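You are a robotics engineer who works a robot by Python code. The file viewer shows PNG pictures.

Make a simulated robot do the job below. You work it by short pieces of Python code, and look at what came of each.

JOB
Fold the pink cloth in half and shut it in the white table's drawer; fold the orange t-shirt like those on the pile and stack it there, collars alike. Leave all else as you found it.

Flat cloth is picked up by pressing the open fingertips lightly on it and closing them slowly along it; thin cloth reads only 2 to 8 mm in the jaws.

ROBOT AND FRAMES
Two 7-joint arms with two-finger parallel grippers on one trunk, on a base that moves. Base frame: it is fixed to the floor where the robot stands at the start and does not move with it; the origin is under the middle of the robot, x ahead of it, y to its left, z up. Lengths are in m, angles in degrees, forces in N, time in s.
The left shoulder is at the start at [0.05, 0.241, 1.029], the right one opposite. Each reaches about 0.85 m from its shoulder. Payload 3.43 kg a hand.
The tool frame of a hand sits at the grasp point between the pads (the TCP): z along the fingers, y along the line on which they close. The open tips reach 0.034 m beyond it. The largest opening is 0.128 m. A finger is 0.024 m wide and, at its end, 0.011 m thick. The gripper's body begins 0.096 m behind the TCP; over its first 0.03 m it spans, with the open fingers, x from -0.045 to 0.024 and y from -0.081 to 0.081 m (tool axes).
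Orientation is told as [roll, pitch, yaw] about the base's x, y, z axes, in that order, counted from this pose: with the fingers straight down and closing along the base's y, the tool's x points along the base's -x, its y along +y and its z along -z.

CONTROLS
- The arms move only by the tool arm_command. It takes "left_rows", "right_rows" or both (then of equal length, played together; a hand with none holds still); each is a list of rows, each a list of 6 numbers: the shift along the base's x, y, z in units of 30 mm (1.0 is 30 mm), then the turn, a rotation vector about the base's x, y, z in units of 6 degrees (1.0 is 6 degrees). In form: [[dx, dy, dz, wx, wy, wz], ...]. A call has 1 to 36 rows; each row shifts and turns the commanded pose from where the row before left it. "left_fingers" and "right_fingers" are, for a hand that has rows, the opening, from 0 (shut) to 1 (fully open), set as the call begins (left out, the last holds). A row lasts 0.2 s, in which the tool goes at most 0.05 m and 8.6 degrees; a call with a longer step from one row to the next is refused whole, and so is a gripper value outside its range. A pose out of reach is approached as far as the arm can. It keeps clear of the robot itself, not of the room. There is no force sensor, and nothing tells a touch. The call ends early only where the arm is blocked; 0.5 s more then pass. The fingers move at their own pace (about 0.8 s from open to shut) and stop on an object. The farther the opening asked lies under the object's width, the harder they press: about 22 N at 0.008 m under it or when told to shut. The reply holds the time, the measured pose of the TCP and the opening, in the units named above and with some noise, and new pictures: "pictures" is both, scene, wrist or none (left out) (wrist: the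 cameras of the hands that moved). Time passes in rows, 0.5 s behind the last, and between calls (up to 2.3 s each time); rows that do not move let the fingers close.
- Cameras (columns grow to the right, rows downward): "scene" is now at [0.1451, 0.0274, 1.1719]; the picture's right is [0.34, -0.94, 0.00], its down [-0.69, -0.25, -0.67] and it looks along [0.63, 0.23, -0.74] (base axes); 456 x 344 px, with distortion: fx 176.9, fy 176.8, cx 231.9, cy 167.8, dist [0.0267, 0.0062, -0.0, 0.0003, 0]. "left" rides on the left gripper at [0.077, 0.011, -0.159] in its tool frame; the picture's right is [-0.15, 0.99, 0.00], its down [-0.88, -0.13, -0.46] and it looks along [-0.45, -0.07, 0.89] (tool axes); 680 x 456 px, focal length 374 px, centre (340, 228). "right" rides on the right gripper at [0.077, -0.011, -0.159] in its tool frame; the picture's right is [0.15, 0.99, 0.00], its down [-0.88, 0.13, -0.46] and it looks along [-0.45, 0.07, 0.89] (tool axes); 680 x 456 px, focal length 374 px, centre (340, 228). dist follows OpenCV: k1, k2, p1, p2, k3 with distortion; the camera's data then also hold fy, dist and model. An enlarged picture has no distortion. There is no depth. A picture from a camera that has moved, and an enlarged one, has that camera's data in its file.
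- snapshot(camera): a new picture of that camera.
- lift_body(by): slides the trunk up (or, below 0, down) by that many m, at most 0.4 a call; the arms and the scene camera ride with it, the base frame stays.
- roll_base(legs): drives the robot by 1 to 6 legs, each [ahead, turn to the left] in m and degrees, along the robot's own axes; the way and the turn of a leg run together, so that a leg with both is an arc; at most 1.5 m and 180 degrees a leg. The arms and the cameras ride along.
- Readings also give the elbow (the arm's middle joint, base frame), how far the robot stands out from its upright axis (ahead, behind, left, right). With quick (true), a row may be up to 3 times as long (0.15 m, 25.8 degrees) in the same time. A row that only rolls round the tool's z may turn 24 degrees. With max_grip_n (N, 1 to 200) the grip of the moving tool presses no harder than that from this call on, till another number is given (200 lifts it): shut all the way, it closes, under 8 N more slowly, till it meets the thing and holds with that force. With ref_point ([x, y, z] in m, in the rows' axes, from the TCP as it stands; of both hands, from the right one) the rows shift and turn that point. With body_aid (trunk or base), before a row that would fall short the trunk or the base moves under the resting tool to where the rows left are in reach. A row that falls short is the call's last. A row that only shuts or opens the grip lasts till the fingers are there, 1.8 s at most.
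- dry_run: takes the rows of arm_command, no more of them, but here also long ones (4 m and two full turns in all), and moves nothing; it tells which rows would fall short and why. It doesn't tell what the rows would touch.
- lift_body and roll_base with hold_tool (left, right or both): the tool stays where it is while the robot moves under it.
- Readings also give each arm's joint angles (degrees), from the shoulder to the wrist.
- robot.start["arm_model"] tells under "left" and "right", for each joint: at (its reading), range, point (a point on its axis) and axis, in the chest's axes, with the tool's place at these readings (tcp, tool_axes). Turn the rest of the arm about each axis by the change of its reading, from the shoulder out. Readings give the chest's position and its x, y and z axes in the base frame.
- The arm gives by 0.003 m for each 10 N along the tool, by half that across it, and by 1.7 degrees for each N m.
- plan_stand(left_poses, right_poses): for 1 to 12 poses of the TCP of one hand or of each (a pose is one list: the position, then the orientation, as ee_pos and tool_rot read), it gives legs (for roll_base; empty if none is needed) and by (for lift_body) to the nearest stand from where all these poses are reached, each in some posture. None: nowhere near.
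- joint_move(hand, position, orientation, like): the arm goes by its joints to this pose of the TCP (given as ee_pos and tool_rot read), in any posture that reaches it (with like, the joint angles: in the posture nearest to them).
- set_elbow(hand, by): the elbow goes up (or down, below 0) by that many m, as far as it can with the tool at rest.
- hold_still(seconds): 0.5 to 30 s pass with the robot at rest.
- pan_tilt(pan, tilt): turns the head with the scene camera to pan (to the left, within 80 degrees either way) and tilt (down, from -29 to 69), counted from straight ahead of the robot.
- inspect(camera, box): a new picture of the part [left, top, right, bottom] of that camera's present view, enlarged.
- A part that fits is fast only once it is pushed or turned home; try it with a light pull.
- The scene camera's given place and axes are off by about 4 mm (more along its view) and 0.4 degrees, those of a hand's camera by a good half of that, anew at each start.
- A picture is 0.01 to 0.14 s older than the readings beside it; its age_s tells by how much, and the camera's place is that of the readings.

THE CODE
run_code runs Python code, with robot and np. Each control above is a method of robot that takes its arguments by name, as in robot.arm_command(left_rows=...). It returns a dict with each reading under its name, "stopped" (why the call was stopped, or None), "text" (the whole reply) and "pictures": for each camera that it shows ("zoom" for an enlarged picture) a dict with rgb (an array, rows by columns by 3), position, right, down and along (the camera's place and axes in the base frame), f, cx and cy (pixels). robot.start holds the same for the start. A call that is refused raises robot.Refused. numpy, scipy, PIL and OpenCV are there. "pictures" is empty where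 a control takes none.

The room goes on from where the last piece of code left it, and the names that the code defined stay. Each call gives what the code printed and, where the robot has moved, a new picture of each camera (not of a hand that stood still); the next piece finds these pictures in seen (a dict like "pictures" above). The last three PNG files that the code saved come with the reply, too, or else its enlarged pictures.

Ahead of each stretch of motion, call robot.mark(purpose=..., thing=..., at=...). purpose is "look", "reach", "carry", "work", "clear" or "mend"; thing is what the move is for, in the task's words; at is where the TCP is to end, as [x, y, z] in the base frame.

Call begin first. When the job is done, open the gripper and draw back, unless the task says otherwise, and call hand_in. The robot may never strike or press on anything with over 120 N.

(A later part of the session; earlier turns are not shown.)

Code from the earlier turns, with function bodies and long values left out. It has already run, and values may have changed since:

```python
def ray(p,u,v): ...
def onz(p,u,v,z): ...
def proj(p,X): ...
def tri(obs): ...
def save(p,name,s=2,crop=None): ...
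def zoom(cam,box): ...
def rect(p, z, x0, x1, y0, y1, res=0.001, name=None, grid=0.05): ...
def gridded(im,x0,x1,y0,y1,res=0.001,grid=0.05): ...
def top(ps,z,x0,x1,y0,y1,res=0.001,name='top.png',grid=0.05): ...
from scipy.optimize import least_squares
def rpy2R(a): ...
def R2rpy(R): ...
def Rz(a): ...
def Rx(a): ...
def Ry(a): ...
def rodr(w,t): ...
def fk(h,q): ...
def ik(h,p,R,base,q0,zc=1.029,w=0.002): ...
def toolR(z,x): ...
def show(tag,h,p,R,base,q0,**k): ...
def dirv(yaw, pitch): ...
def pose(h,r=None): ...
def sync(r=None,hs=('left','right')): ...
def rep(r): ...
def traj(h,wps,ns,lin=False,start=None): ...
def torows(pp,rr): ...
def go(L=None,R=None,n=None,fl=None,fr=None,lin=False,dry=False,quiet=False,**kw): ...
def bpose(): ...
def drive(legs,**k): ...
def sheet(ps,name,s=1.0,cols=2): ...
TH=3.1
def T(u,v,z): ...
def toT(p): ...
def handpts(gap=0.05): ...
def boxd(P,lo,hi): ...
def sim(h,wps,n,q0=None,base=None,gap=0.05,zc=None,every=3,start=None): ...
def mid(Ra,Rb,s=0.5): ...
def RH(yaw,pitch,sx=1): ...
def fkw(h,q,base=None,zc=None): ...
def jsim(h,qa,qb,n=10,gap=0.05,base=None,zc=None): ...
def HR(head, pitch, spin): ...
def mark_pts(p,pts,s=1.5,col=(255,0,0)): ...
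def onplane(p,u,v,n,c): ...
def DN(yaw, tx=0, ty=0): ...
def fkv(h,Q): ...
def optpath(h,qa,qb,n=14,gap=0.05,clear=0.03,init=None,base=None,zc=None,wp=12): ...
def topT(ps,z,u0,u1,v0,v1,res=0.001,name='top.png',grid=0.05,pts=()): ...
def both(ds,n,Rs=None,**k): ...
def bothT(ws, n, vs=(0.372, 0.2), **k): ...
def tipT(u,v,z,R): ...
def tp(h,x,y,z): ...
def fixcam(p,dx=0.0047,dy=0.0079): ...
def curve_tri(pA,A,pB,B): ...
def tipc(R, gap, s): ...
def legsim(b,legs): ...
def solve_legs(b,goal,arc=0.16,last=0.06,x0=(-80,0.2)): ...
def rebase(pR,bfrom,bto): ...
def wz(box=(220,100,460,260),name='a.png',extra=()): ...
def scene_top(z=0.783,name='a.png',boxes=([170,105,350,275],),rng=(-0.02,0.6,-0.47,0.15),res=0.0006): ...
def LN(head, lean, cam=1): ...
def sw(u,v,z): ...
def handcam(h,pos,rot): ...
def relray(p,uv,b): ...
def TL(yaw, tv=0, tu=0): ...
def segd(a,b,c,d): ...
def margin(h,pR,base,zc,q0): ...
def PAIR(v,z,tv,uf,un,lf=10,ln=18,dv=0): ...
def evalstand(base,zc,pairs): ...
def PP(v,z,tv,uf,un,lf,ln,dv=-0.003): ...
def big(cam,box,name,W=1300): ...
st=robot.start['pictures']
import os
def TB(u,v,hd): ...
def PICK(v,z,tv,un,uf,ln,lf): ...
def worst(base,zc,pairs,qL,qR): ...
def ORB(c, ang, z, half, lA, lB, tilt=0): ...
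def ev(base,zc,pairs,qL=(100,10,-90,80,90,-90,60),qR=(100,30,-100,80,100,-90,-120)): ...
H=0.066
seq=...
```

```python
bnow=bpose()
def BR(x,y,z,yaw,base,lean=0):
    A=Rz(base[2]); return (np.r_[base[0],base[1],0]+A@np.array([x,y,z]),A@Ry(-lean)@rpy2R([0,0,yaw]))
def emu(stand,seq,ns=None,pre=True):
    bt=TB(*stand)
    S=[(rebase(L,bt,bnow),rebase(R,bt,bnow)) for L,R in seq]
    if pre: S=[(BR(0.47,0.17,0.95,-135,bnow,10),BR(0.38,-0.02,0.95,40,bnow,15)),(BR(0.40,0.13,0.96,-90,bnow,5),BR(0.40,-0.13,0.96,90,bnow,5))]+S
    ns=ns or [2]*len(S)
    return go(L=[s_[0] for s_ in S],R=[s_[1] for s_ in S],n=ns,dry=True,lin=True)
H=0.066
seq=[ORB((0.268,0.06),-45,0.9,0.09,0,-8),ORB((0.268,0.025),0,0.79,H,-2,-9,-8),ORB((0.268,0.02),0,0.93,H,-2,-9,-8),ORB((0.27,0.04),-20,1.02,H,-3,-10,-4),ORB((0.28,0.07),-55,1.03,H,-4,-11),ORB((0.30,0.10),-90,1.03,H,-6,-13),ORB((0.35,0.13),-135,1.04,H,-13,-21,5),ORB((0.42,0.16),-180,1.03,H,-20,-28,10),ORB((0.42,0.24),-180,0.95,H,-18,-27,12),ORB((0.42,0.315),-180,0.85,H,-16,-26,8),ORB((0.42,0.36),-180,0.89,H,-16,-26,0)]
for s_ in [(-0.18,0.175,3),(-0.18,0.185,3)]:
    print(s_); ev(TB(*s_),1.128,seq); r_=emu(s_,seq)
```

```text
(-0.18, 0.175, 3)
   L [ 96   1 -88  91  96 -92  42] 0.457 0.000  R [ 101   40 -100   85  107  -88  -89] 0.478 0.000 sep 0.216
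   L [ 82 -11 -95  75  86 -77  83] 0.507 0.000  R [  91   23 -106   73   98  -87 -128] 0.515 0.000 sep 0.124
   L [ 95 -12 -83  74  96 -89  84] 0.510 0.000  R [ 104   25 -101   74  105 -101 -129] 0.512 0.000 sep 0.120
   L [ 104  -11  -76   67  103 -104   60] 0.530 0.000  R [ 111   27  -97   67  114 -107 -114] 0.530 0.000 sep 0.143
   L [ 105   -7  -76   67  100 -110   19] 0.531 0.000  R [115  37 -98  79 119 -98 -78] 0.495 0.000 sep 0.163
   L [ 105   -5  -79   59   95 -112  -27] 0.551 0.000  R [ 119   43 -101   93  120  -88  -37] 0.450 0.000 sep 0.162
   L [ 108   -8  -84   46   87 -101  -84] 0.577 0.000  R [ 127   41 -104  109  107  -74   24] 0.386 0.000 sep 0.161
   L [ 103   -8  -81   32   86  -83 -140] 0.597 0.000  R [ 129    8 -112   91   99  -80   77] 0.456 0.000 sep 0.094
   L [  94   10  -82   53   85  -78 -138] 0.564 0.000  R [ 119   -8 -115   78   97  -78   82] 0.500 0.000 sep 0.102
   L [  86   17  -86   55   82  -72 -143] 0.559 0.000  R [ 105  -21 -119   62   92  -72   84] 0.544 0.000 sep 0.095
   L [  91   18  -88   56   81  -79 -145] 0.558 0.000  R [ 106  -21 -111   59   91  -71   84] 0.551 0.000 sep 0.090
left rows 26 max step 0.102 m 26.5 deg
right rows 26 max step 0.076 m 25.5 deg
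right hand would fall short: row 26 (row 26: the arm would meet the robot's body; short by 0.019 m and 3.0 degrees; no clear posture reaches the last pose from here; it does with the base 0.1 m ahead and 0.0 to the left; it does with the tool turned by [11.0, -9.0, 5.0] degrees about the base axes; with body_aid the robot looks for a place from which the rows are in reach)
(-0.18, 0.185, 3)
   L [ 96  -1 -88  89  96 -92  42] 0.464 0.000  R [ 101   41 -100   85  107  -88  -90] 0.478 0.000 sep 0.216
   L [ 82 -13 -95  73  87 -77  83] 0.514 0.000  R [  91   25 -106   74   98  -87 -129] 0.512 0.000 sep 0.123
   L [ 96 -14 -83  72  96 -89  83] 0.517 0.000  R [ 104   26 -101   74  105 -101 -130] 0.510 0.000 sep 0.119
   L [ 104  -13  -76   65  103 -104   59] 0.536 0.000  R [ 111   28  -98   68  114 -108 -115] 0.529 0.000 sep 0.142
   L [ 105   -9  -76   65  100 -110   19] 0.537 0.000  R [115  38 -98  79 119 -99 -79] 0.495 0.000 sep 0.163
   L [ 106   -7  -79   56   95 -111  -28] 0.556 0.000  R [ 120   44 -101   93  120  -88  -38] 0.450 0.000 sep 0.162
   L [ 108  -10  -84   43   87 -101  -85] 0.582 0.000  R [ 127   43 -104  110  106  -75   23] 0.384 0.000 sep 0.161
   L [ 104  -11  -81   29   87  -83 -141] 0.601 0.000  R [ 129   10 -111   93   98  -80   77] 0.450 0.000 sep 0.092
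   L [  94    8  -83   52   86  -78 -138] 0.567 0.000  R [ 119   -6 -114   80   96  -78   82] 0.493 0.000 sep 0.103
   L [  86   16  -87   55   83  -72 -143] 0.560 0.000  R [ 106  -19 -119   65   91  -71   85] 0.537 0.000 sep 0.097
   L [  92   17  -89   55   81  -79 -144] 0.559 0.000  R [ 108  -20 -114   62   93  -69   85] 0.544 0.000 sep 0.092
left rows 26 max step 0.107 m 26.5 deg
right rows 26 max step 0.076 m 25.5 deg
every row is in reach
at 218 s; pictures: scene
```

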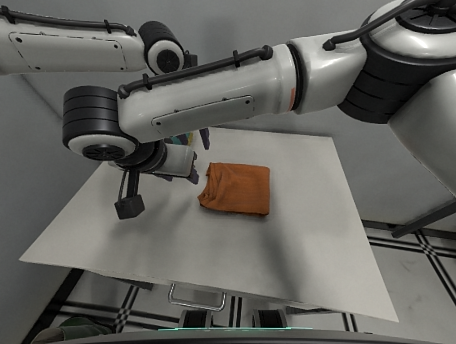

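```python
Lw=[BR(0.49,0.15,0.955,-138,bnow,10),BR(0.41,0.13,0.96,-90,bnow,5)]
Rw=[BR(0.39,-0.01,0.955,40,bnow,16),BR(0.41,-0.13,0.96,90,bnow,5)]
r=go(L=Lw,R=Rw,n=[7,7],dry=True)
goal=np.array(TB(-0.18,0.187,3)); print(goal)
def path(b,legs,k=8):
    P=[np.array(b,float)]
    for d,t in legs:
        for i in range(k): P.append(legsim(P[-1],[[d/k,t/k]]))
    return np.array(P)
def mk(s): return [[float(s[0]),-8.0],[0.10,float(s[1])],[0.30,float(goal[2]-bnow[2]+8-s[1])],[0.05,0]]
sol=least_squares(lambda s:legsim(bnow,mk(s))[:2]-goal[:2],[-0.25,80],x_scale=[1,100]); legs=mk(sol.x); print(np.round(legs,3),sol.fun)
for b_ in path(bnow,legs,4):
    A=Rz(b_[2]); pts={'kneeL':(0.2,0.14),'kneeR':(0.2,-0.14),'thR':(0.12,-0.14),'rearR':(-0.28,-0.25),'rearL':(-0.28,0.25),'handL':(0.5,0.25),'elbL':(0.15,0.55)}
    print(toT(np.r_[b_[:2],0])[:2].round(2),round(b_[2]-TH),{k:toT(np.r_[b_[:2],0]+A@np.r_[v,0])[:2].round(2).tolist() for k,v in pts.items()})
```

```text
left rows 14 max step 0.015 m 7.1 deg
right rows 14 max step 0.022 m 7.3 deg
every row is in reach
[0.3332 0.532  6.1   ]
[[  -0.135   -8.   ]
 [   0.1    138.349]
 [   0.3   -135.349]
 [   0.05     0.   ]] [ 0.0023 -0.0187]
[-0.2  -0.12] 8 {'kneeL': [-0.02, 0.05], 'kneeR': [0.02, -0.23], 'thR': [-0.06, -0.24], 'rearR': [-0.44, -0.41], 'rearL': [-0.51, 0.09], 'handL': [0.26, 0.2], 'elbL': [-0.13, 0.45]}
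[-0.23 -0.12] 6 {'kneeL': [-0.05, 0.04], 'kneeR': [-0.02, -0.24], 'thR': [-0.1, -0.25], 'rearR': [-0.48, -0.4], 'rearL': [-0.54, 0.1], 'handL': [0.24, 0.18], 'elbL': [-0.14, 0.44]}
[-0.27 -0.13] 4 {'kneeL': [-0.08, 0.03], 'kneeR': [-0.06, -0.25], 'thR': [-0.14, -0.26], 'rearR': [-0.53, -0.4], 'rearL': [-0.56, 0.1], 'handL': [0.22, 0.16], 'elbL': [-0.15, 0.43]}
[-0.3  -0.13] 2 {'kneeL': [-0.11, 0.02], 'kneeR': [-0.1, -0.26], 'thR': [-0.18, -0.26], 'rearR': [-0.57, -0.39], 'rearL': [-0.59, 0.11], 'handL': [0.19, 0.14], 'elbL': [-0.17, 0.43]}
[-0.33 -0.13] 0 {'kneeL': [-0.13, 0.01], 'kneeR': [-0.13, -0.27], 'thR': [-0.21, -0.27], 'rearR': [-0.61, -0.38], 'rearL': [-0.61, 0.12], 'handL': [0.17, 0.12], 'elbL': [-0.18, 0.42]}
[-0.31 -0.12] 35 {'kneeL': [-0.23, 0.11], 'kneeR': [-0.07, -0.12], 'thR': [-0.13, -0.17], 'rearR': [-0.4, -0.49], 'rearL': [-0.68, -0.07], 'handL': [-0.04, 0.37], 'elbL': [-0.5, 0.42]}
[-0.3 -0.1] 69 {'kneeL': [-0.35, 0.13], 'kneeR': [-0.09, 0.04], 'thR': [-0.12, -0.04], 'rearR': [-0.16, -0.45], 'rearL': [-0.63, -0.27], 'handL': [-0.35, 0.45], 'elbL': [-0.76, 0.23]}
[-0.29 -0.08] 104 {'kneeL': [-0.48, 0.08], 'kneeR': [-0.21, 0.15], 'thR': [-0.19, 0.07], 'rearR': [0.02, -0.29], 'rearL': [-0.47, -0.41], 'handL': [-0.66, 0.35], 'elbL': [-0.86, -0.06]}
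[-0.31 -0.06] 138 {'kneeL': [-0.55, -0.03], 'kneeR': [-0.36, 0.18], 'thR': [-0.3, 0.13], 'rearR': [0.07, -0.06], 'rearL': [-0.26, -0.43], 'handL': [-0.85, 0.09], 'elbL': [-0.78, -0.37]}
[-0.34  0.01] 105 {'kneeL': [-0.53, 0.17], 'kneeR': [-0.26, 0.24], 'thR': [-0.24, 0.16], 'rearR': [-0.03, -0.2], 'rearL': [-0.52, -0.33], 'handL': [-0.71, 0.43], 'elbL': [-0.91, 0.01]}
[-0.34  0.08] 71 {'kneeL': [-0.41, 0.32], 'kneeR': [-0.14, 0.22], 'thR': [-0.17, 0.15], 'rearR': [-0.2, -0.27], 'rearL': [-0.67, -0.1], 'handL': [-0.41, 0.64], 'elbL': [-0.81, 0.4]}
[-0.3   0.14] 37 {'kneeL': [-0.22, 0.37], 'kneeR': [-0.05, 0.15], 'thR': [-0.12, 0.1], 'rearR': [-0.37, -0.23], 'rearL': [-0.67, 0.17], 'handL': [-0.05, 0.64], 'elbL': [-0.51, 0.67]}
[-0.23  0.17] 3 {'kneeL': [-0.04, 0.32], 'kneeR': [-0.02, 0.04], 'thR': [-0.1, 0.03], 'rearR': [-0.5, -0.1], 'rearL': [-0.52, 0.4], 'handL': [0.26, 0.44], 'elbL': [-0.11, 0.72]}
[-0.22  0.17] 3 {'kneeL': [-0.02, 0.32], 'kneeR': [-0.01, 0.04], 'thR': [-0.09, 0.03], 'rearR': [-0.48, -0.1], 'rearL': [-0.51, 0.4], 'handL': [0.27, 0.44], 'elbL': [-0.1, 0.72]}
[-0.2   0.17] 3 {'kneeL': [-0.01, 0.32], 'kneeR': [0.0, 0.04], 'thR': [-0.08, 0.03], 'rearR': [-0.47, -0.1], 'rearL': [-0.5, 0.4], 'handL': [0.28, 0.44], 'elbL': [-0.08, 0.72]}
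[-0.19  0.17] 3 {'kneeL': [0.0, 0.32], 'kneeR': [0.02, 0.04], 'thR': [-0.06, 0.03], 'rearR': [-0.46, -0.1], 'rearL': [-0.48, 0.4], 'handL': [0.3, 0.44], 'elbL': [-0.07, 0.72]}
[-0.18  0.17] 3 {'kneeL': [0.01, 0.32], 'kneeR': [0.03, 0.04], 'thR': [-0.05, 0.03], 'rearR': [-0.45, -0.1], 'rearL': [-0.47, 0.4], 'handL': [0.31, 0.44], 'elbL': [-0.06, 0.73]}
at 218 s; pictures: scene
```

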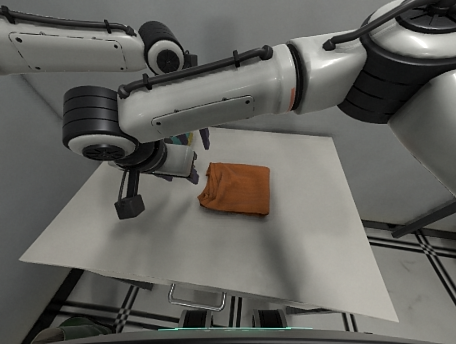

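```python
def mk(s): return [[float(s[0]),0.0],[0.05,70.0],[float(s[1]),0],[0.24,float(goal[2]-bnow[2]-70)],[0.04,0]]
sol=least_squares(lambda s:legsim(bnow,mk(s))[:2]-goal[:2],[-0.25,0.1]); legs=mk(sol.x); print(np.round(legs,3),sol.fun)
for b_ in path(bnow,legs,3):
    A=Rz(b_[2]); pts={'kneeR':(0.2,-0.14),'thR':(0.12,-0.14),'rearR':(-0.28,-0.25),'handL':(0.5,0.27),'elbL':(0.2,0.5)}
    print(toT(np.r_[b_[:2],0])[:2].round(2),round(b_[2]-TH),{k:toT(np.r_[b_[:2],0]+A@np.r_[v,0])[:2].round(2).tolist() for k,v in pts.items()})
robot.mark(purpose='reach',thing='orange t-shirt (folded), for the stack',at=[float(x) for x in ORB((0.268,0.025),0,0.79,H,-2,-9,-8)[0][0]])
r=go(L=Lw,R=Rw,n=[7,7],fl=0.055,fr=0.055)
ps=scene_top(0.80,'a.png',boxes=([190,150,285,225],),rng=(0.14,0.39,-0.22,0.08),res=0.0003)
r=drive([legs[0]]); print(r['stands out'],r['left_elbow'])
sl=robot.snapshot(camera='left')['pictures']['left']; sr=robot.snapshot(camera='right')['pictures']['right']
```

```text
[[ -0.262   0.   ]
 [  0.05   70.   ]
 [  0.167   0.   ]
 [  0.24  -75.   ]
 [  0.04    0.   ]] [0. 0.]
[-0.2  -0.12] 8 {'kneeR': [0.02, -0.23], 'thR': [-0.06, -0.24], 'rearR': [-0.44, -0.41], 'handL': [0.26, 0.22], 'elbL': [-0.07, 0.4]}
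[-0.29 -0.13] 8 {'kneeR': [-0.07, -0.24], 'thR': [-0.15, -0.25], 'rearR': [-0.53, -0.42], 'handL': [0.17, 0.21], 'elbL': [-0.16, 0.39]}
[-0.37 -0.14] 8 {'kneeR': [-0.15, -0.25], 'thR': [-0.23, -0.27], 'rearR': [-0.61, -0.43], 'handL': [0.09, 0.19], 'elbL': [-0.24, 0.38]}
[-0.46 -0.16] 8 {'kneeR': [-0.24, -0.27], 'thR': [-0.32, -0.28], 'rearR': [-0.7, -0.44], 'handL': [-0.0, 0.18], 'elbL': [-0.33, 0.37]}
[-0.44 -0.15] 31 {'kneeR': [-0.2, -0.17], 'thR': [-0.27, -0.21], 'rearR': [-0.55, -0.51], 'handL': [-0.16, 0.34], 'elbL': [-0.53, 0.38]}
[-0.43 -0.14] 55 {'kneeR': [-0.2, -0.06], 'thR': [-0.25, -0.12], 'rearR': [-0.39, -0.51], 'handL': [-0.36, 0.43], 'elbL': [-0.72, 0.31]}
[-0.42 -0.12] 78 {'kneeR': [-0.25, 0.04], 'thR': [-0.26, -0.04], 'rearR': [-0.24, -0.45], 'handL': [-0.58, 0.42], 'elbL': [-0.87, 0.18]}
[-0.41 -0.07] 78 {'kneeR': [-0.23, 0.1], 'thR': [-0.25, 0.02], 'rearR': [-0.23, -0.39], 'handL': [-0.57, 0.48], 'elbL': [-0.86, 0.23]}
[-0.4  -0.01] 78 {'kneeR': [-0.22, 0.15], 'thR': [-0.24, 0.07], 'rearR': [-0.21, -0.34], 'handL': [-0.56, 0.53], 'elbL': [-0.85, 0.29]}
[-0.39  0.04] 78 {'kneeR': [-0.21, 0.21], 'thR': [-0.23, 0.13], 'rearR': [-0.2, -0.29], 'handL': [-0.55, 0.59], 'elbL': [-0.84, 0.34]}
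[-0.36  0.11] 53 {'kneeR': [-0.12, 0.19], 'thR': [-0.17, 0.12], 'rearR': [-0.33, -0.26], 'handL': [-0.27, 0.67], 'elbL': [-0.64, 0.57]}
[-0.3   0.16] 28 {'kneeR': [-0.05, 0.13], 'thR': [-0.12, 0.1], 'rearR': [-0.43, -0.19], 'handL': [0.02, 0.64], 'elbL': [-0.35, 0.7]}
[-0.22  0.18] 3 {'kneeR': [-0.01, 0.06], 'thR': [-0.09, 0.05], 'rearR': [-0.49, -0.08], 'handL': [0.27, 0.48], 'elbL': [-0.05, 0.69]}
[-0.21  0.19] 3 {'kneeR': [0.0, 0.06], 'thR': [-0.08, 0.05], 'rearR': [-0.47, -0.08], 'handL': [0.28, 0.48], 'elbL': [-0.03, 0.7]}
[-0.19  0.19] 3 {'kneeR': [0.01, 0.06], 'thR': [-0.07, 0.05], 'rearR': [-0.46, -0.08], 'handL': [0.29, 0.48], 'elbL': [-0.02, 0.7]}
[-0.18  0.19] 3 {'kneeR': [0.03, 0.06], 'thR': [-0.05, 0.05], 'rearR': [-0.45, -0.08], 'handL': [0.31, 0.48], 'elbL': [-0.01, 0.7]}
t 221.5 stopped None base [0.3308, 0.2254, 11.1] chest z 1.1278
  left [0.7072, 0.4316, 0.9601] [5.2, 0.3, -78.8] gap 0.0546 q [119.0, 35.2, -110.4, 114.7, 105.2, -77.0, -15.7] dev(mm) [-0.9 -0.3  0.1]
  right [0.7581, 0.1771, 0.9603] [-4.8, -0.1, 101.1] gap 0.0554 q [103.5, 38.3, -92.6, 114.4, 97.4, -89.6, -14.0] dev(mm) [-0.1  0.3  0.3]
t 223.6 stopped None base [0.072, 0.1769, 11.1] chest z 1.1278
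  left [0.4506, 0.3822, 0.9595] [5.2, 0.3, -78.7] gap 0.0546 q [118.8, 35.1, -110.4, 114.5, 105.2, -77.0, -15.9] dev(mm) [0. 0. 0.]
  right [0.5017, 0.1275, 0.96] [-4.9, -0.1, 101.2] gap 0.0554 q [103.5, 38.3, -92.7, 114.5, 97.3, -89.6, -13.8] dev(mm) [0. 0. 0.]
[0.47, 0.28, 0.47, 0.48] [0.274, 0.628, 1.249]
at 224 s; pictures: scene, right, left, a.png
```

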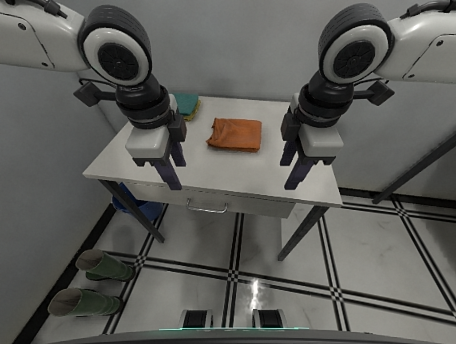

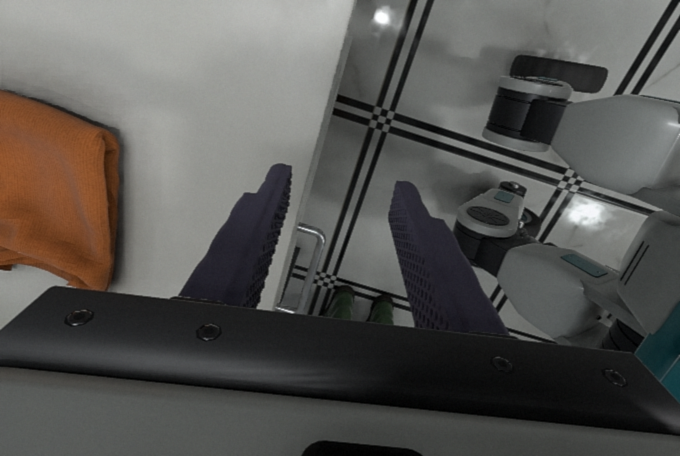

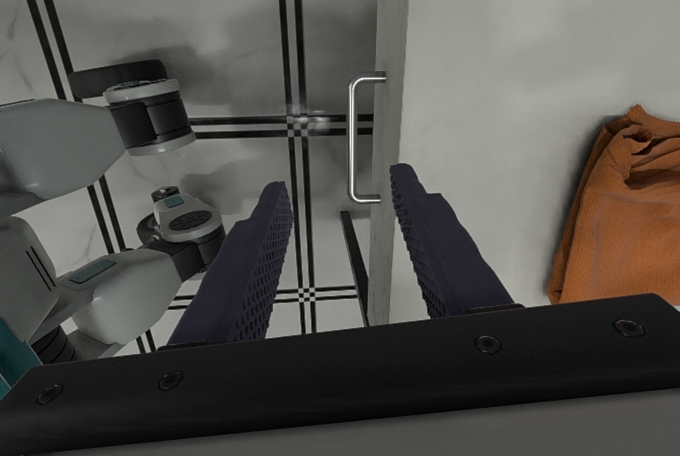

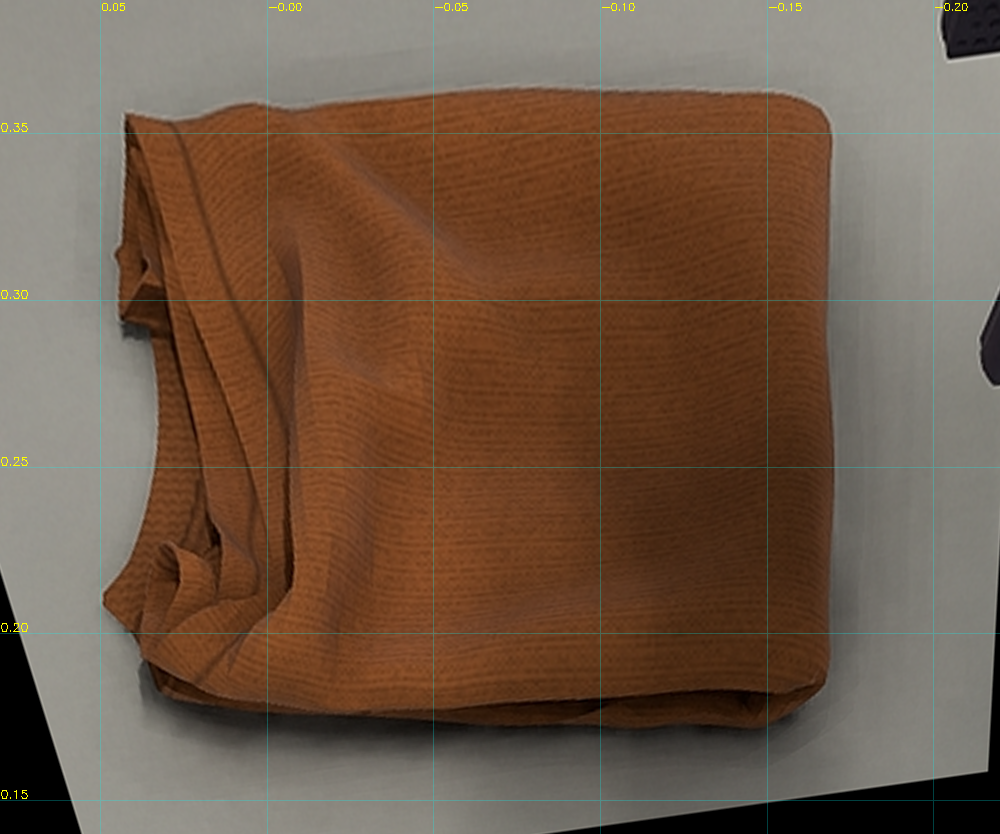

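```python
bnow=bpose(); goal=np.array(TB(-0.183,0.19,3))
def mk(s): return [[0.05,float(s[0])],[float(s[1]),0],[0.24,float(goal[2]-bnow[2]-s[0])],[0.04,0]]
sol=least_squares(lambda s:legsim(bnow,mk(s))[:2]-goal[:2],[70,0.17],x_scale=[100,1]); legs=mk(sol.x); print(np.round(legs,3),sol.fun)
r=drive(legs); print(r['stands out'],r['left_elbow'],toT(np.r_[bpose()[:2],0]).round(3),bpose()[2]-TH)
```

```text
[[  0.05   70.38 ]
 [  0.167   0.   ]
 [  0.24  -75.38 ]
 [  0.04    0.   ]] [-0. -0.]
t: 233.9
left_ee_pos: [0.7259, 0.6902, 0.9592]
left_tool_rot: [5.2, 0.3, -85.6]
left_finger_gap: 0.0546
left_joint angles: [118.7, 35.2, -110.3, 114.5, 105.1, -77.1, -15.9]
left_elbow: [0.58, 0.955, 1.249]
right_ee_pos: [0.7459, 0.4313, 0.9599]
right_tool_rot: [-4.9, -0.1, 94.3]
right_finger_gap: 0.0554
right_joint angles: [103.4, 38.3, -92.6, 114.5, 97.2, -89.6, -13.8]
right_elbow: [0.657, 0.137, 1.186]
trunk travel left (down, up): [-0.299, 0.102]
robot x, y, heading: [0.3267, 0.5266, 4.1]
stands out: [0.47, 0.28, 0.47, 0.48]
chest position: [0.3268, 0.5305, 1.1278]
chest axes: [[0.9971, 0.0764, 0.0], [-0.0764, 0.9971, 0.0], [0.0, 0.0, 1.0]]
head pan, tilt: [0.0, 50.1]
stopped in leg 4: the robot was blocked (the scanner: something stands in the base's way); the commanded pose is now the measured one
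t 233.9 stopped stopped in leg 4: the robot was blocked (the scanner: something stands in the base's way); the commanded pose is now the measured one base [0.3267, 0.5266, 4.1] chest z 1.1278
  left [0.7259, 0.6902, 0.9592] [5.2, 0.3, -85.6] gap 0.0546 q [118.7, 35.2, -110.3, 114.5, 105.1, -77.1, -15.9] dev(mm) [0. 0. 0.]
  right [0.7459, 0.4313, 0.9599] [-4.9, -0.1, 94.3] gap 0.0554 q [103.4, 38.3, -92.6, 114.5, 97.2, -89.6, -13.8] dev(mm) [0. 0. 0.]
[0.47, 0.28, 0.47, 0.48] [0.58, 0.955, 1.249] [-0.187  0.182  0.   ] 0.9999999999999996
at 234 s; pictures: scene, right, left
```

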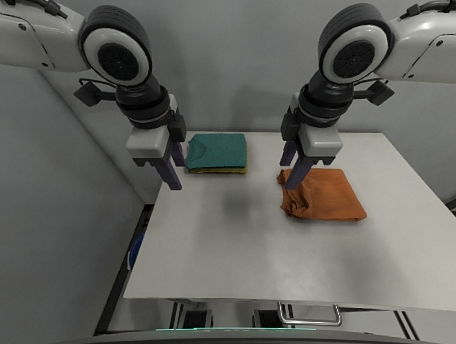

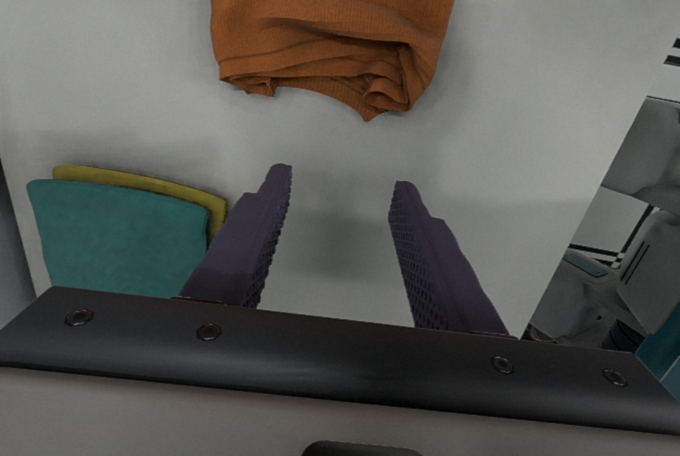

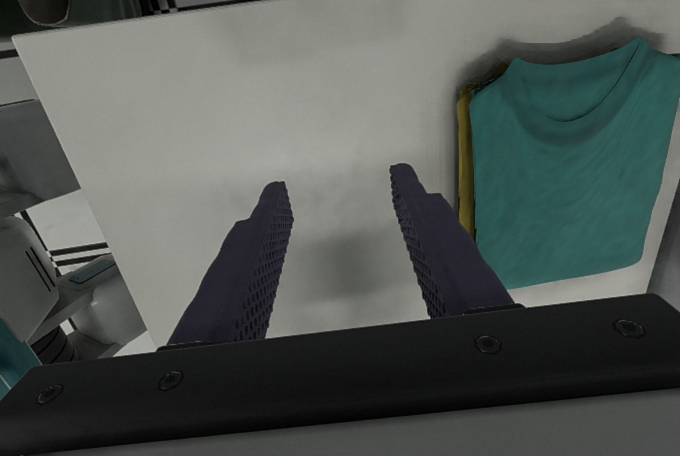

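```python
bnow=bpose()
pl=seen['left'];pr=seen['right']
zpile=fixcam(zoom('scene',[175,122,260,186]))
topT(zpile,0.82,0.29,0.56,0.10,0.42,0.0004,'a.png',grid=0.02)
topT(pl,0.82,0.29,0.56,0.10,0.42,0.0004,'b.png',grid=0.02)
topT(pr,0.82,0.29,0.56,0.10,0.42,0.0004,'c.png',grid=0.02)
print([toT(p['position']).round(3) for p in (zpile,pl,pr)])
```

```text
[array([-0.039,  0.189,  1.268]), array([0.216, 0.399, 1.119]), array([ 0.226, -0.012,  1.12 ])]
at 234 s; pictures: a.png, b.png, c.png
```

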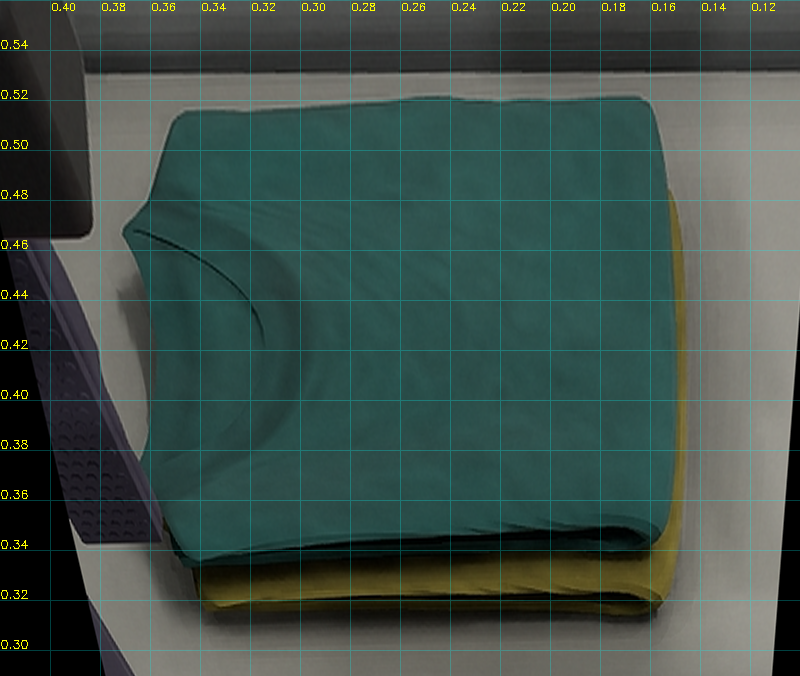

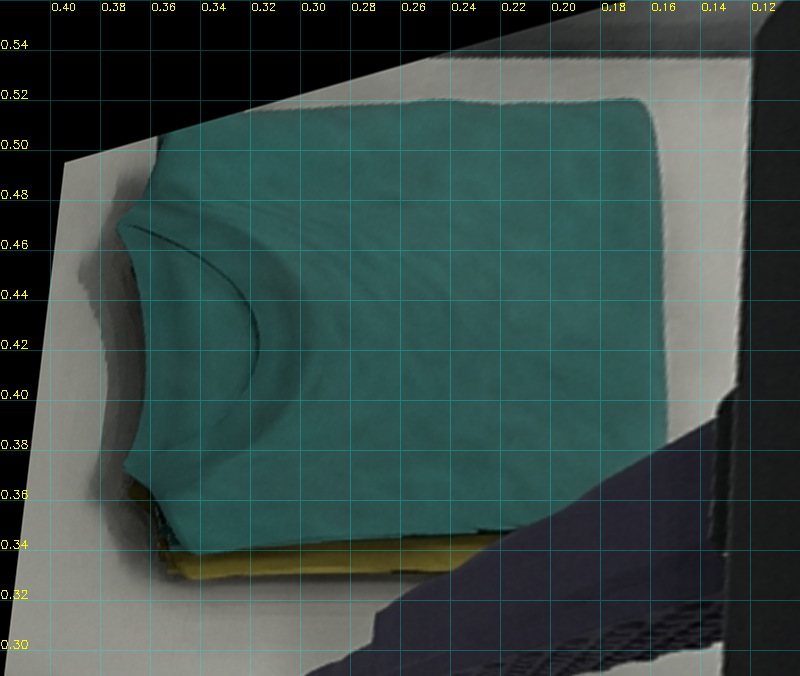

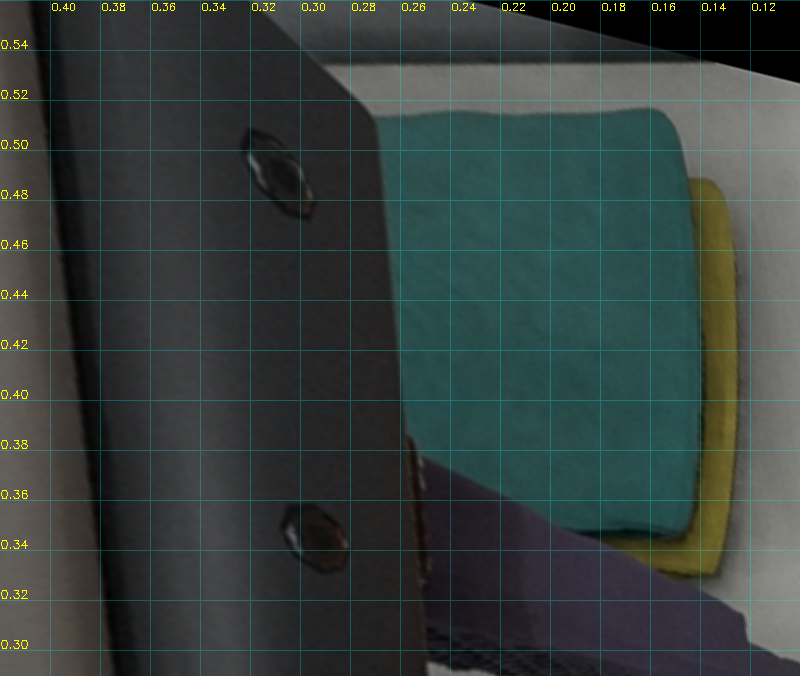

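```python
zr=big('right',[200,0,470,135],'a.png',1350)
topT(pr,0.785,0.15,0.39,-0.06,0.09,0.0003,'b.png',grid=0.02)
zs=big('scene',[270,160,375,230],'c.png',1100)
seq=[ORB((0.268,0.07),-45,0.9,0.095,0,-8),ORB((0.268,0.025),0,0.79,H,-2,-9,-8),ORB((0.268,0.02),0,0.93,H,-2,-9,-8),ORB((0.27,0.04),-20,1.02,H,-3,-10,-4),ORB((0.28,0.07),-55,1.03,H,-4,-11),ORB((0.30,0.10),-90,1.03,H,-6,-13),ORB((0.35,0.13),-135,1.04,H,-13,-21,5),ORB((0.425,0.165),-180,1.03,H,-21,-28,10),ORB((0.425,0.24),-180,0.95,H,-19,-27,10),ORB((0.425,0.32),-180,0.85,H,-17,-26,5),ORB((0.425,0.345),-180,0.86,H,-17,-26,0),ORB((0.425,0.38),-180,0.89,H,-17,-26,-8)]
ev(bnow,1.128,seq)
r_=go(L=[s_[0] for s_ in seq],R=[s_[1] for s_ in seq],n=[3]*len(seq),dry=True,lin=True)
```

```text
L [ 96   5 -89  93  96 -92  43] 0.448 0.000  R [100  35 -99  79 107 -89 -92] 0.497 0.000 sep 0.226
   L [ 82 -10 -95  75  87 -77  83] 0.510 0.000  R [  91   20 -106   68   98  -88 -132] 0.528 0.000 sep 0.118
   L [ 95 -11 -83  73  96 -89  84] 0.513 0.000  R [ 104   22 -101   69  105 -101 -132] 0.526 0.000 sep 0.114
   L [ 104  -10  -76   66  103 -104   60] 0.532 0.000  R [ 111   23  -97   62  113 -108 -118] 0.544 0.000 sep 0.138
   L [ 105   -6  -77   66  100 -110   19] 0.533 0.000  R [114  34 -98  75 119 -99 -81] 0.509 0.000 sep 0.163
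   L [ 105   -4  -79   58   95 -111  -27] 0.553 0.000  R [ 118   40 -101   89  120  -88  -40] 0.464 0.000 sep 0.162
   L [ 108   -7  -84   45   87 -101  -84] 0.578 0.000  R [ 126   39 -104  106  107  -73   21] 0.398 0.000 sep 0.161
   L [ 103   -6  -82   33   86  -82 -139] 0.596 0.000  R [ 128    6 -112   87   99  -79   74] 0.471 0.000 sep 0.092
   L [  95   10  -84   52   84  -78 -137] 0.566 0.000  R [ 119   -8 -115   76   97  -76   79] 0.505 0.000 sep 0.101
   L [  87   18  -88   55   81  -72 -142] 0.559 0.000  R [ 104  -21 -118   60   91  -69   82] 0.548 0.000 sep 0.095
   L [  89   18  -90   55   79  -75 -142] 0.559 0.000  R [ 104  -21 -116   59   91  -66   83] 0.550 0.000 sep 0.094
   L [  93   18  -93   55   77  -81 -144] 0.559 0.000  R [ 106  -20 -112   59   92  -63   85] 0.550 0.000 sep 0.089
left rows 36 max step 0.063 m 15.2 deg
right rows 36 max step 0.047 m 15.2 deg
every row is in reach
at 234 s; pictures: scene, a.png, b.png, c.png
```

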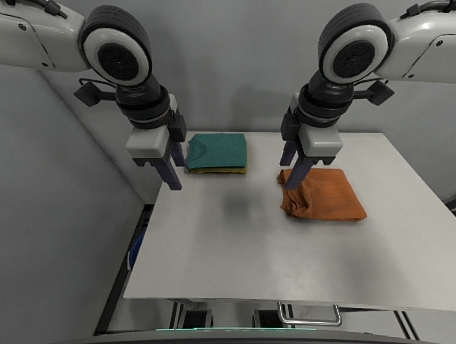

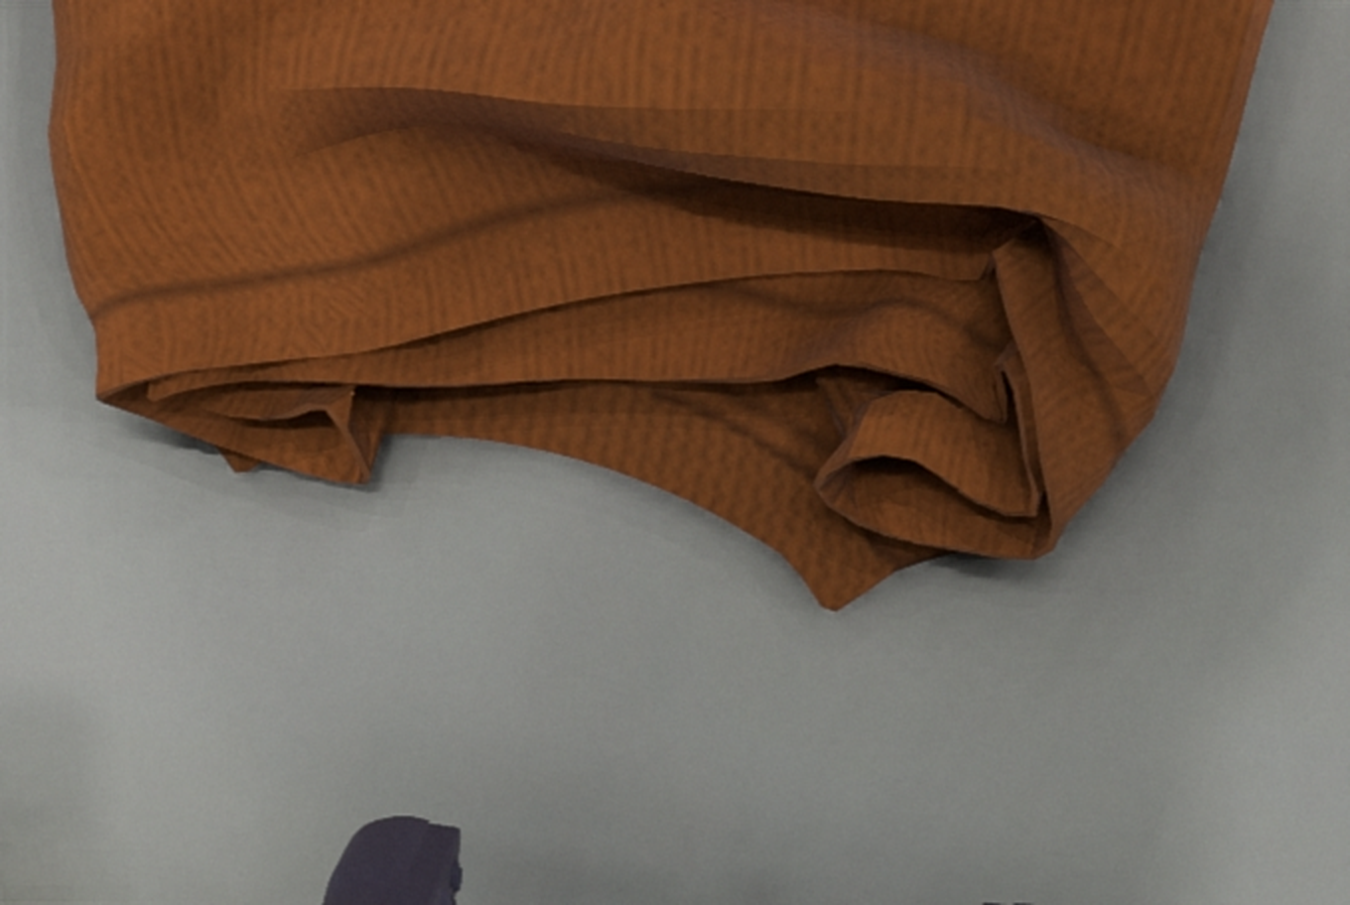

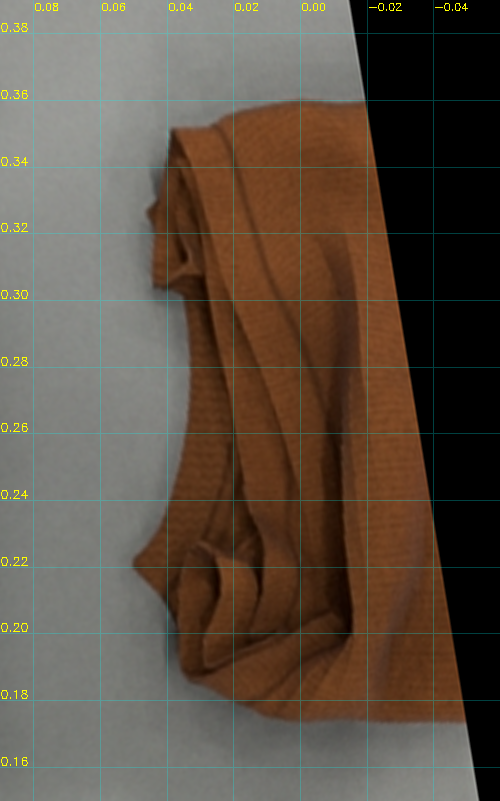

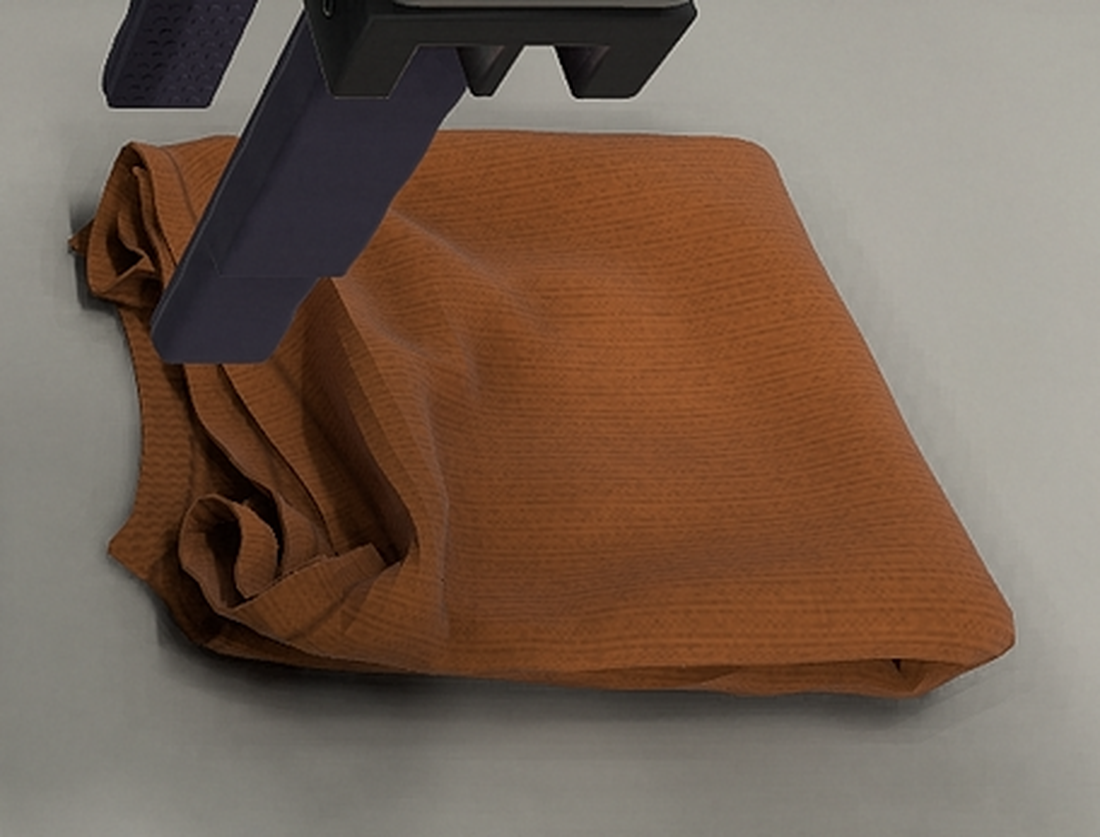

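```python
def GP(h,u,v,gap,th,lu,zo):
    # pinch pose: tips' middle at (u,v); fingers lean th toward -v; lowest point of the outer (+v) finger at height zo
    R=TL(0 if h=='left' else 180,-th,lu); s,c=np.sin(np.radians(th)),np.cos(np.radians(th))
    zc=zo+(gap/2+0.007)*s+0.004*(1-c)+0.011*abs(np.sin(np.radians(lu)))
    return tipT(u,v,zc,R)
G0=0.058
hovL=GP('left',0.206,0.022,G0,8,-1,0.825); hovR=GP('right',0.329,0.021,G0,8,-7,0.825)
m1=ORB((0.255,0.10),-50,0.91,0.10,2,-6,-3)
Lw=[m1[0],(hovL[0]+[0,0.004,0.025],hovL[1]),hovL];Rw=[m1[1],(hovR[0]+[0,0.002,0.025],hovR[1]),hovR]
r=go(L=Lw,R=Rw,n=[6,7,2],dry=True)
if 'every row is in reach' in r['text']:
    robot.mark(purpose='reach',thing='orange t-shirt (folded)',at=[float(x) for x in GP('left',0.206,0.022,G0,8,-1,0.78)[0]])
    r=go(L=Lw,R=Rw,n=[6,7,2],fl=G0,fr=G0)
    za,zb=wz(box=(190,60,490,290))
    sl=robot.snapshot(camera='left')['pictures']['left']; sr=robot.snapshot(camera='right')['pictures']['right']
    topT(sl,0.785,0.15,0.39,-0.06,0.09,0.0003,'b.png',grid=0.02);topT(sr,0.785,0.15,0.39,-0.06,0.09,0.0003,'c.png',grid=0.02)
```

```text
left rows 15 max step 0.028 m 7.1 deg
right rows 15 max step 0.025 m 7.2 deg
every row is in reach
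t 237.4 stopped None base [0.3266, 0.5266, 4.1] chest z 1.1279
  left [0.7278, 0.3932, 0.8638] [-8.1, 1.2, 3.0] gap 0.0576 q [107.4, -16.0, -115.8, 74.1, 119.5, -59.1, 78.0] dev(mm) [-0.   0.3 -0.1]
  right [0.8544, 0.3992, 0.8649] [8.1, -6.7, -177.8] gap 0.0583 q [90.0, 25.3, -95.9, 75.7, 91.8, -94.9, -128.0] dev(mm) [0.1 0.5 0.1]
a.png cell 680 456
at 237 s; pictures: scene, right, left, a.png, b.png, c.png
```

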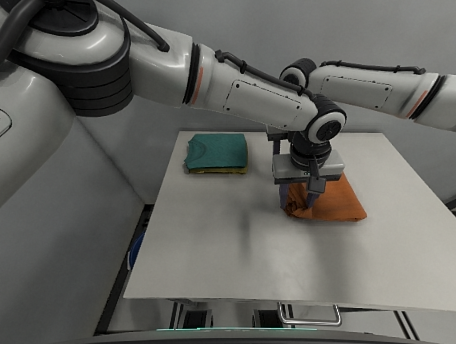

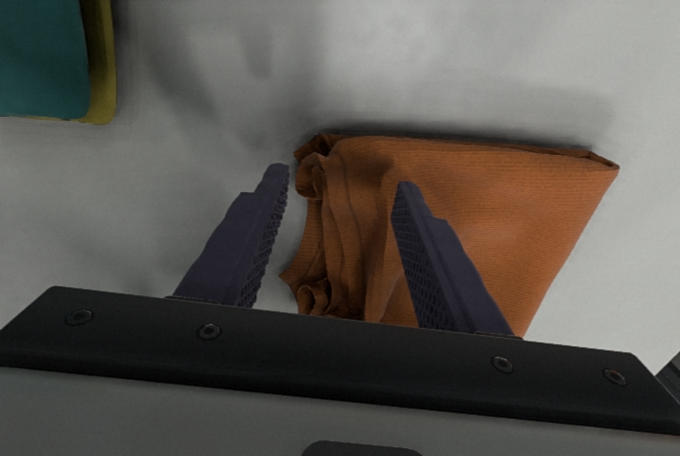

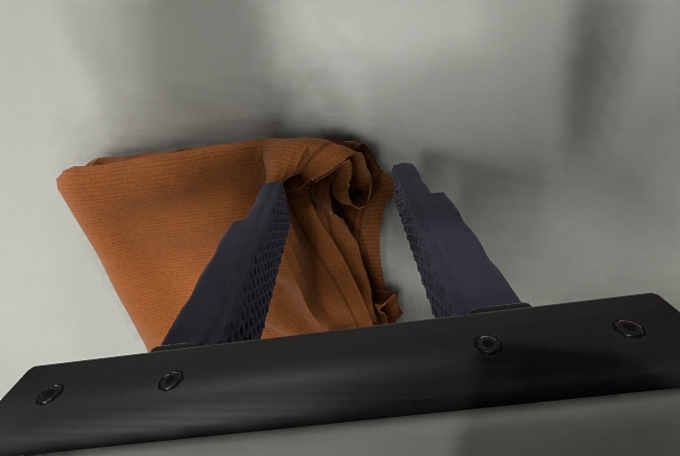

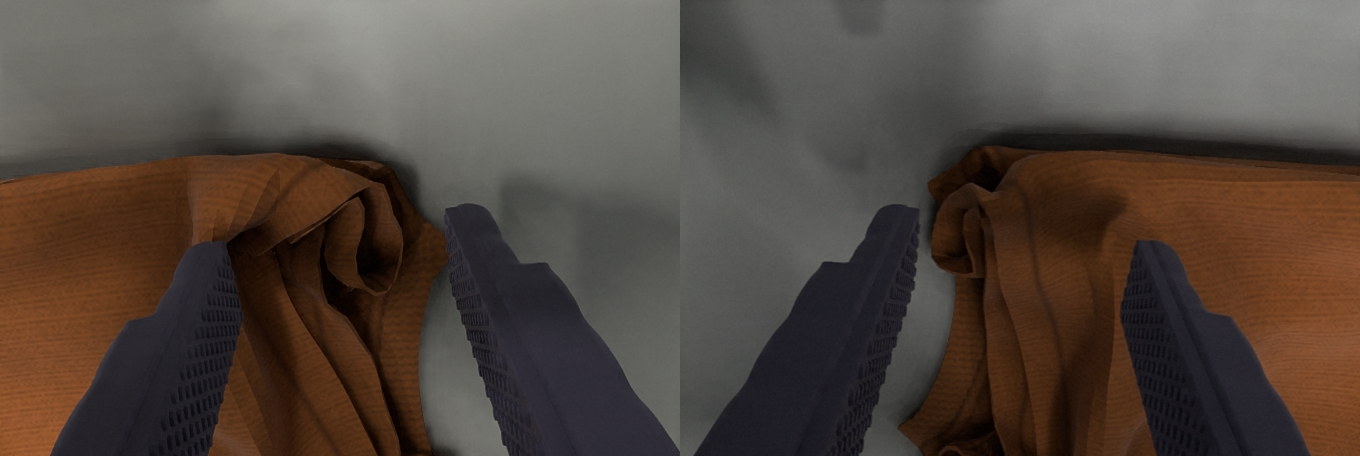

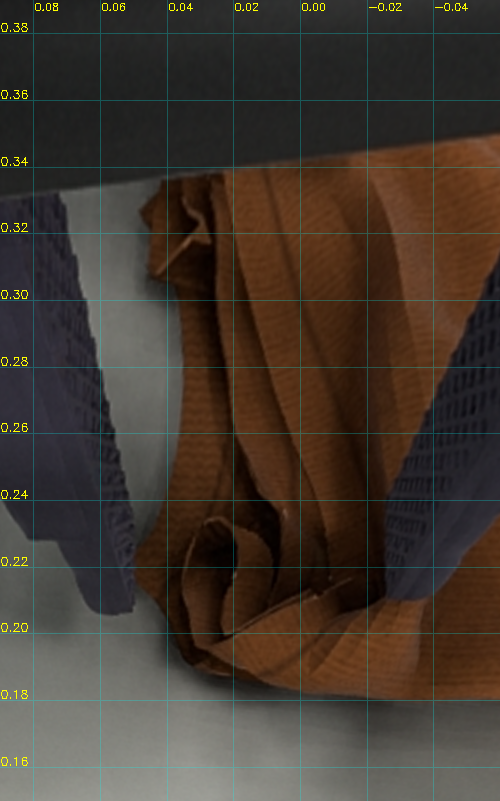

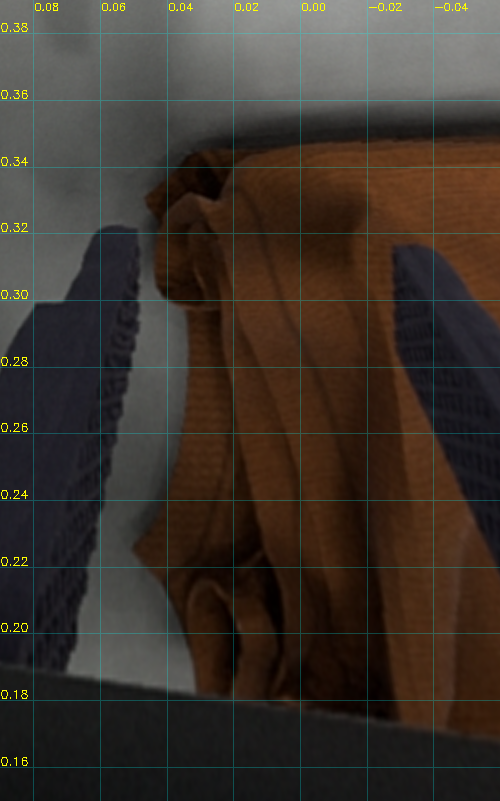

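```python
def lows(h,r):
    p,R=pose(h,r); g=r[h+'_finger_gap']; sg=1 if h=='left' else -1
    out=[]
    for y,zz,rad in ((sg*(g/2+0.007),0.030,0.004),(-sg*g/2,0.034,0)):
        P=[toT(p+R@np.array([x,y,zz])) for x in (-0.011,0.011)]; P=min(P,key=lambda a:a[2]); out.append((round(float(P[1]),4),round(float(P[2]-rad),4)))
    return out
gL=GP('left',0.206,0.0225,G0,11,-1,0.7785); gR=GP('right',0.326,0.021,G0,9.5,-6,0.7785)
Lw=[(gL[0]+[0,0,0.012],gL[1]),gL];Rw=[(gR[0]+[0,0,0.012],gR[1]),gR]
r=go(L=Lw,R=Rw,n=[3,3],dry=True)
if 'every row is in reach' in r['text']:
    r=go(L=Lw,R=Rw,n=[3,3]); print('outer,inner (v,z):',lows('left',r),lows('right',r))
    za,zb=wz(box=(220,90,460,270))
```

```text
left rows 6 max step 0.014 m 1.0 deg
right rows 6 max step 0.014 m 0.6 deg
every row is in reach
t 238.8 stopped None base [0.3266, 0.5266, 4.1] chest z 1.128
  left [0.7282, 0.3953, 0.8214] [-11.2, 1.0, 2.9] gap 0.0575 q [100.7, -13.8, -116.8, 75.9, 112.1, -54.0, 79.9] dev(mm) [0.5 0.2 2.4]
  right [0.8505, 0.4, 0.8212] [9.4, -5.9, -178.0] gap 0.0581 q [86.6, 24.5, -98.7, 75.8, 88.7, -90.5, -126.4] dev(mm) [-0.1  0.6  2.2]
outer,inner (v,z): [(0.0583, 0.7808), (-0.0057, 0.7934)] [(0.0577, 0.7808), (-0.0071, 0.7914)]
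a.png cell 680 456
at 239 s; pictures: scene, right, left, a.png
```

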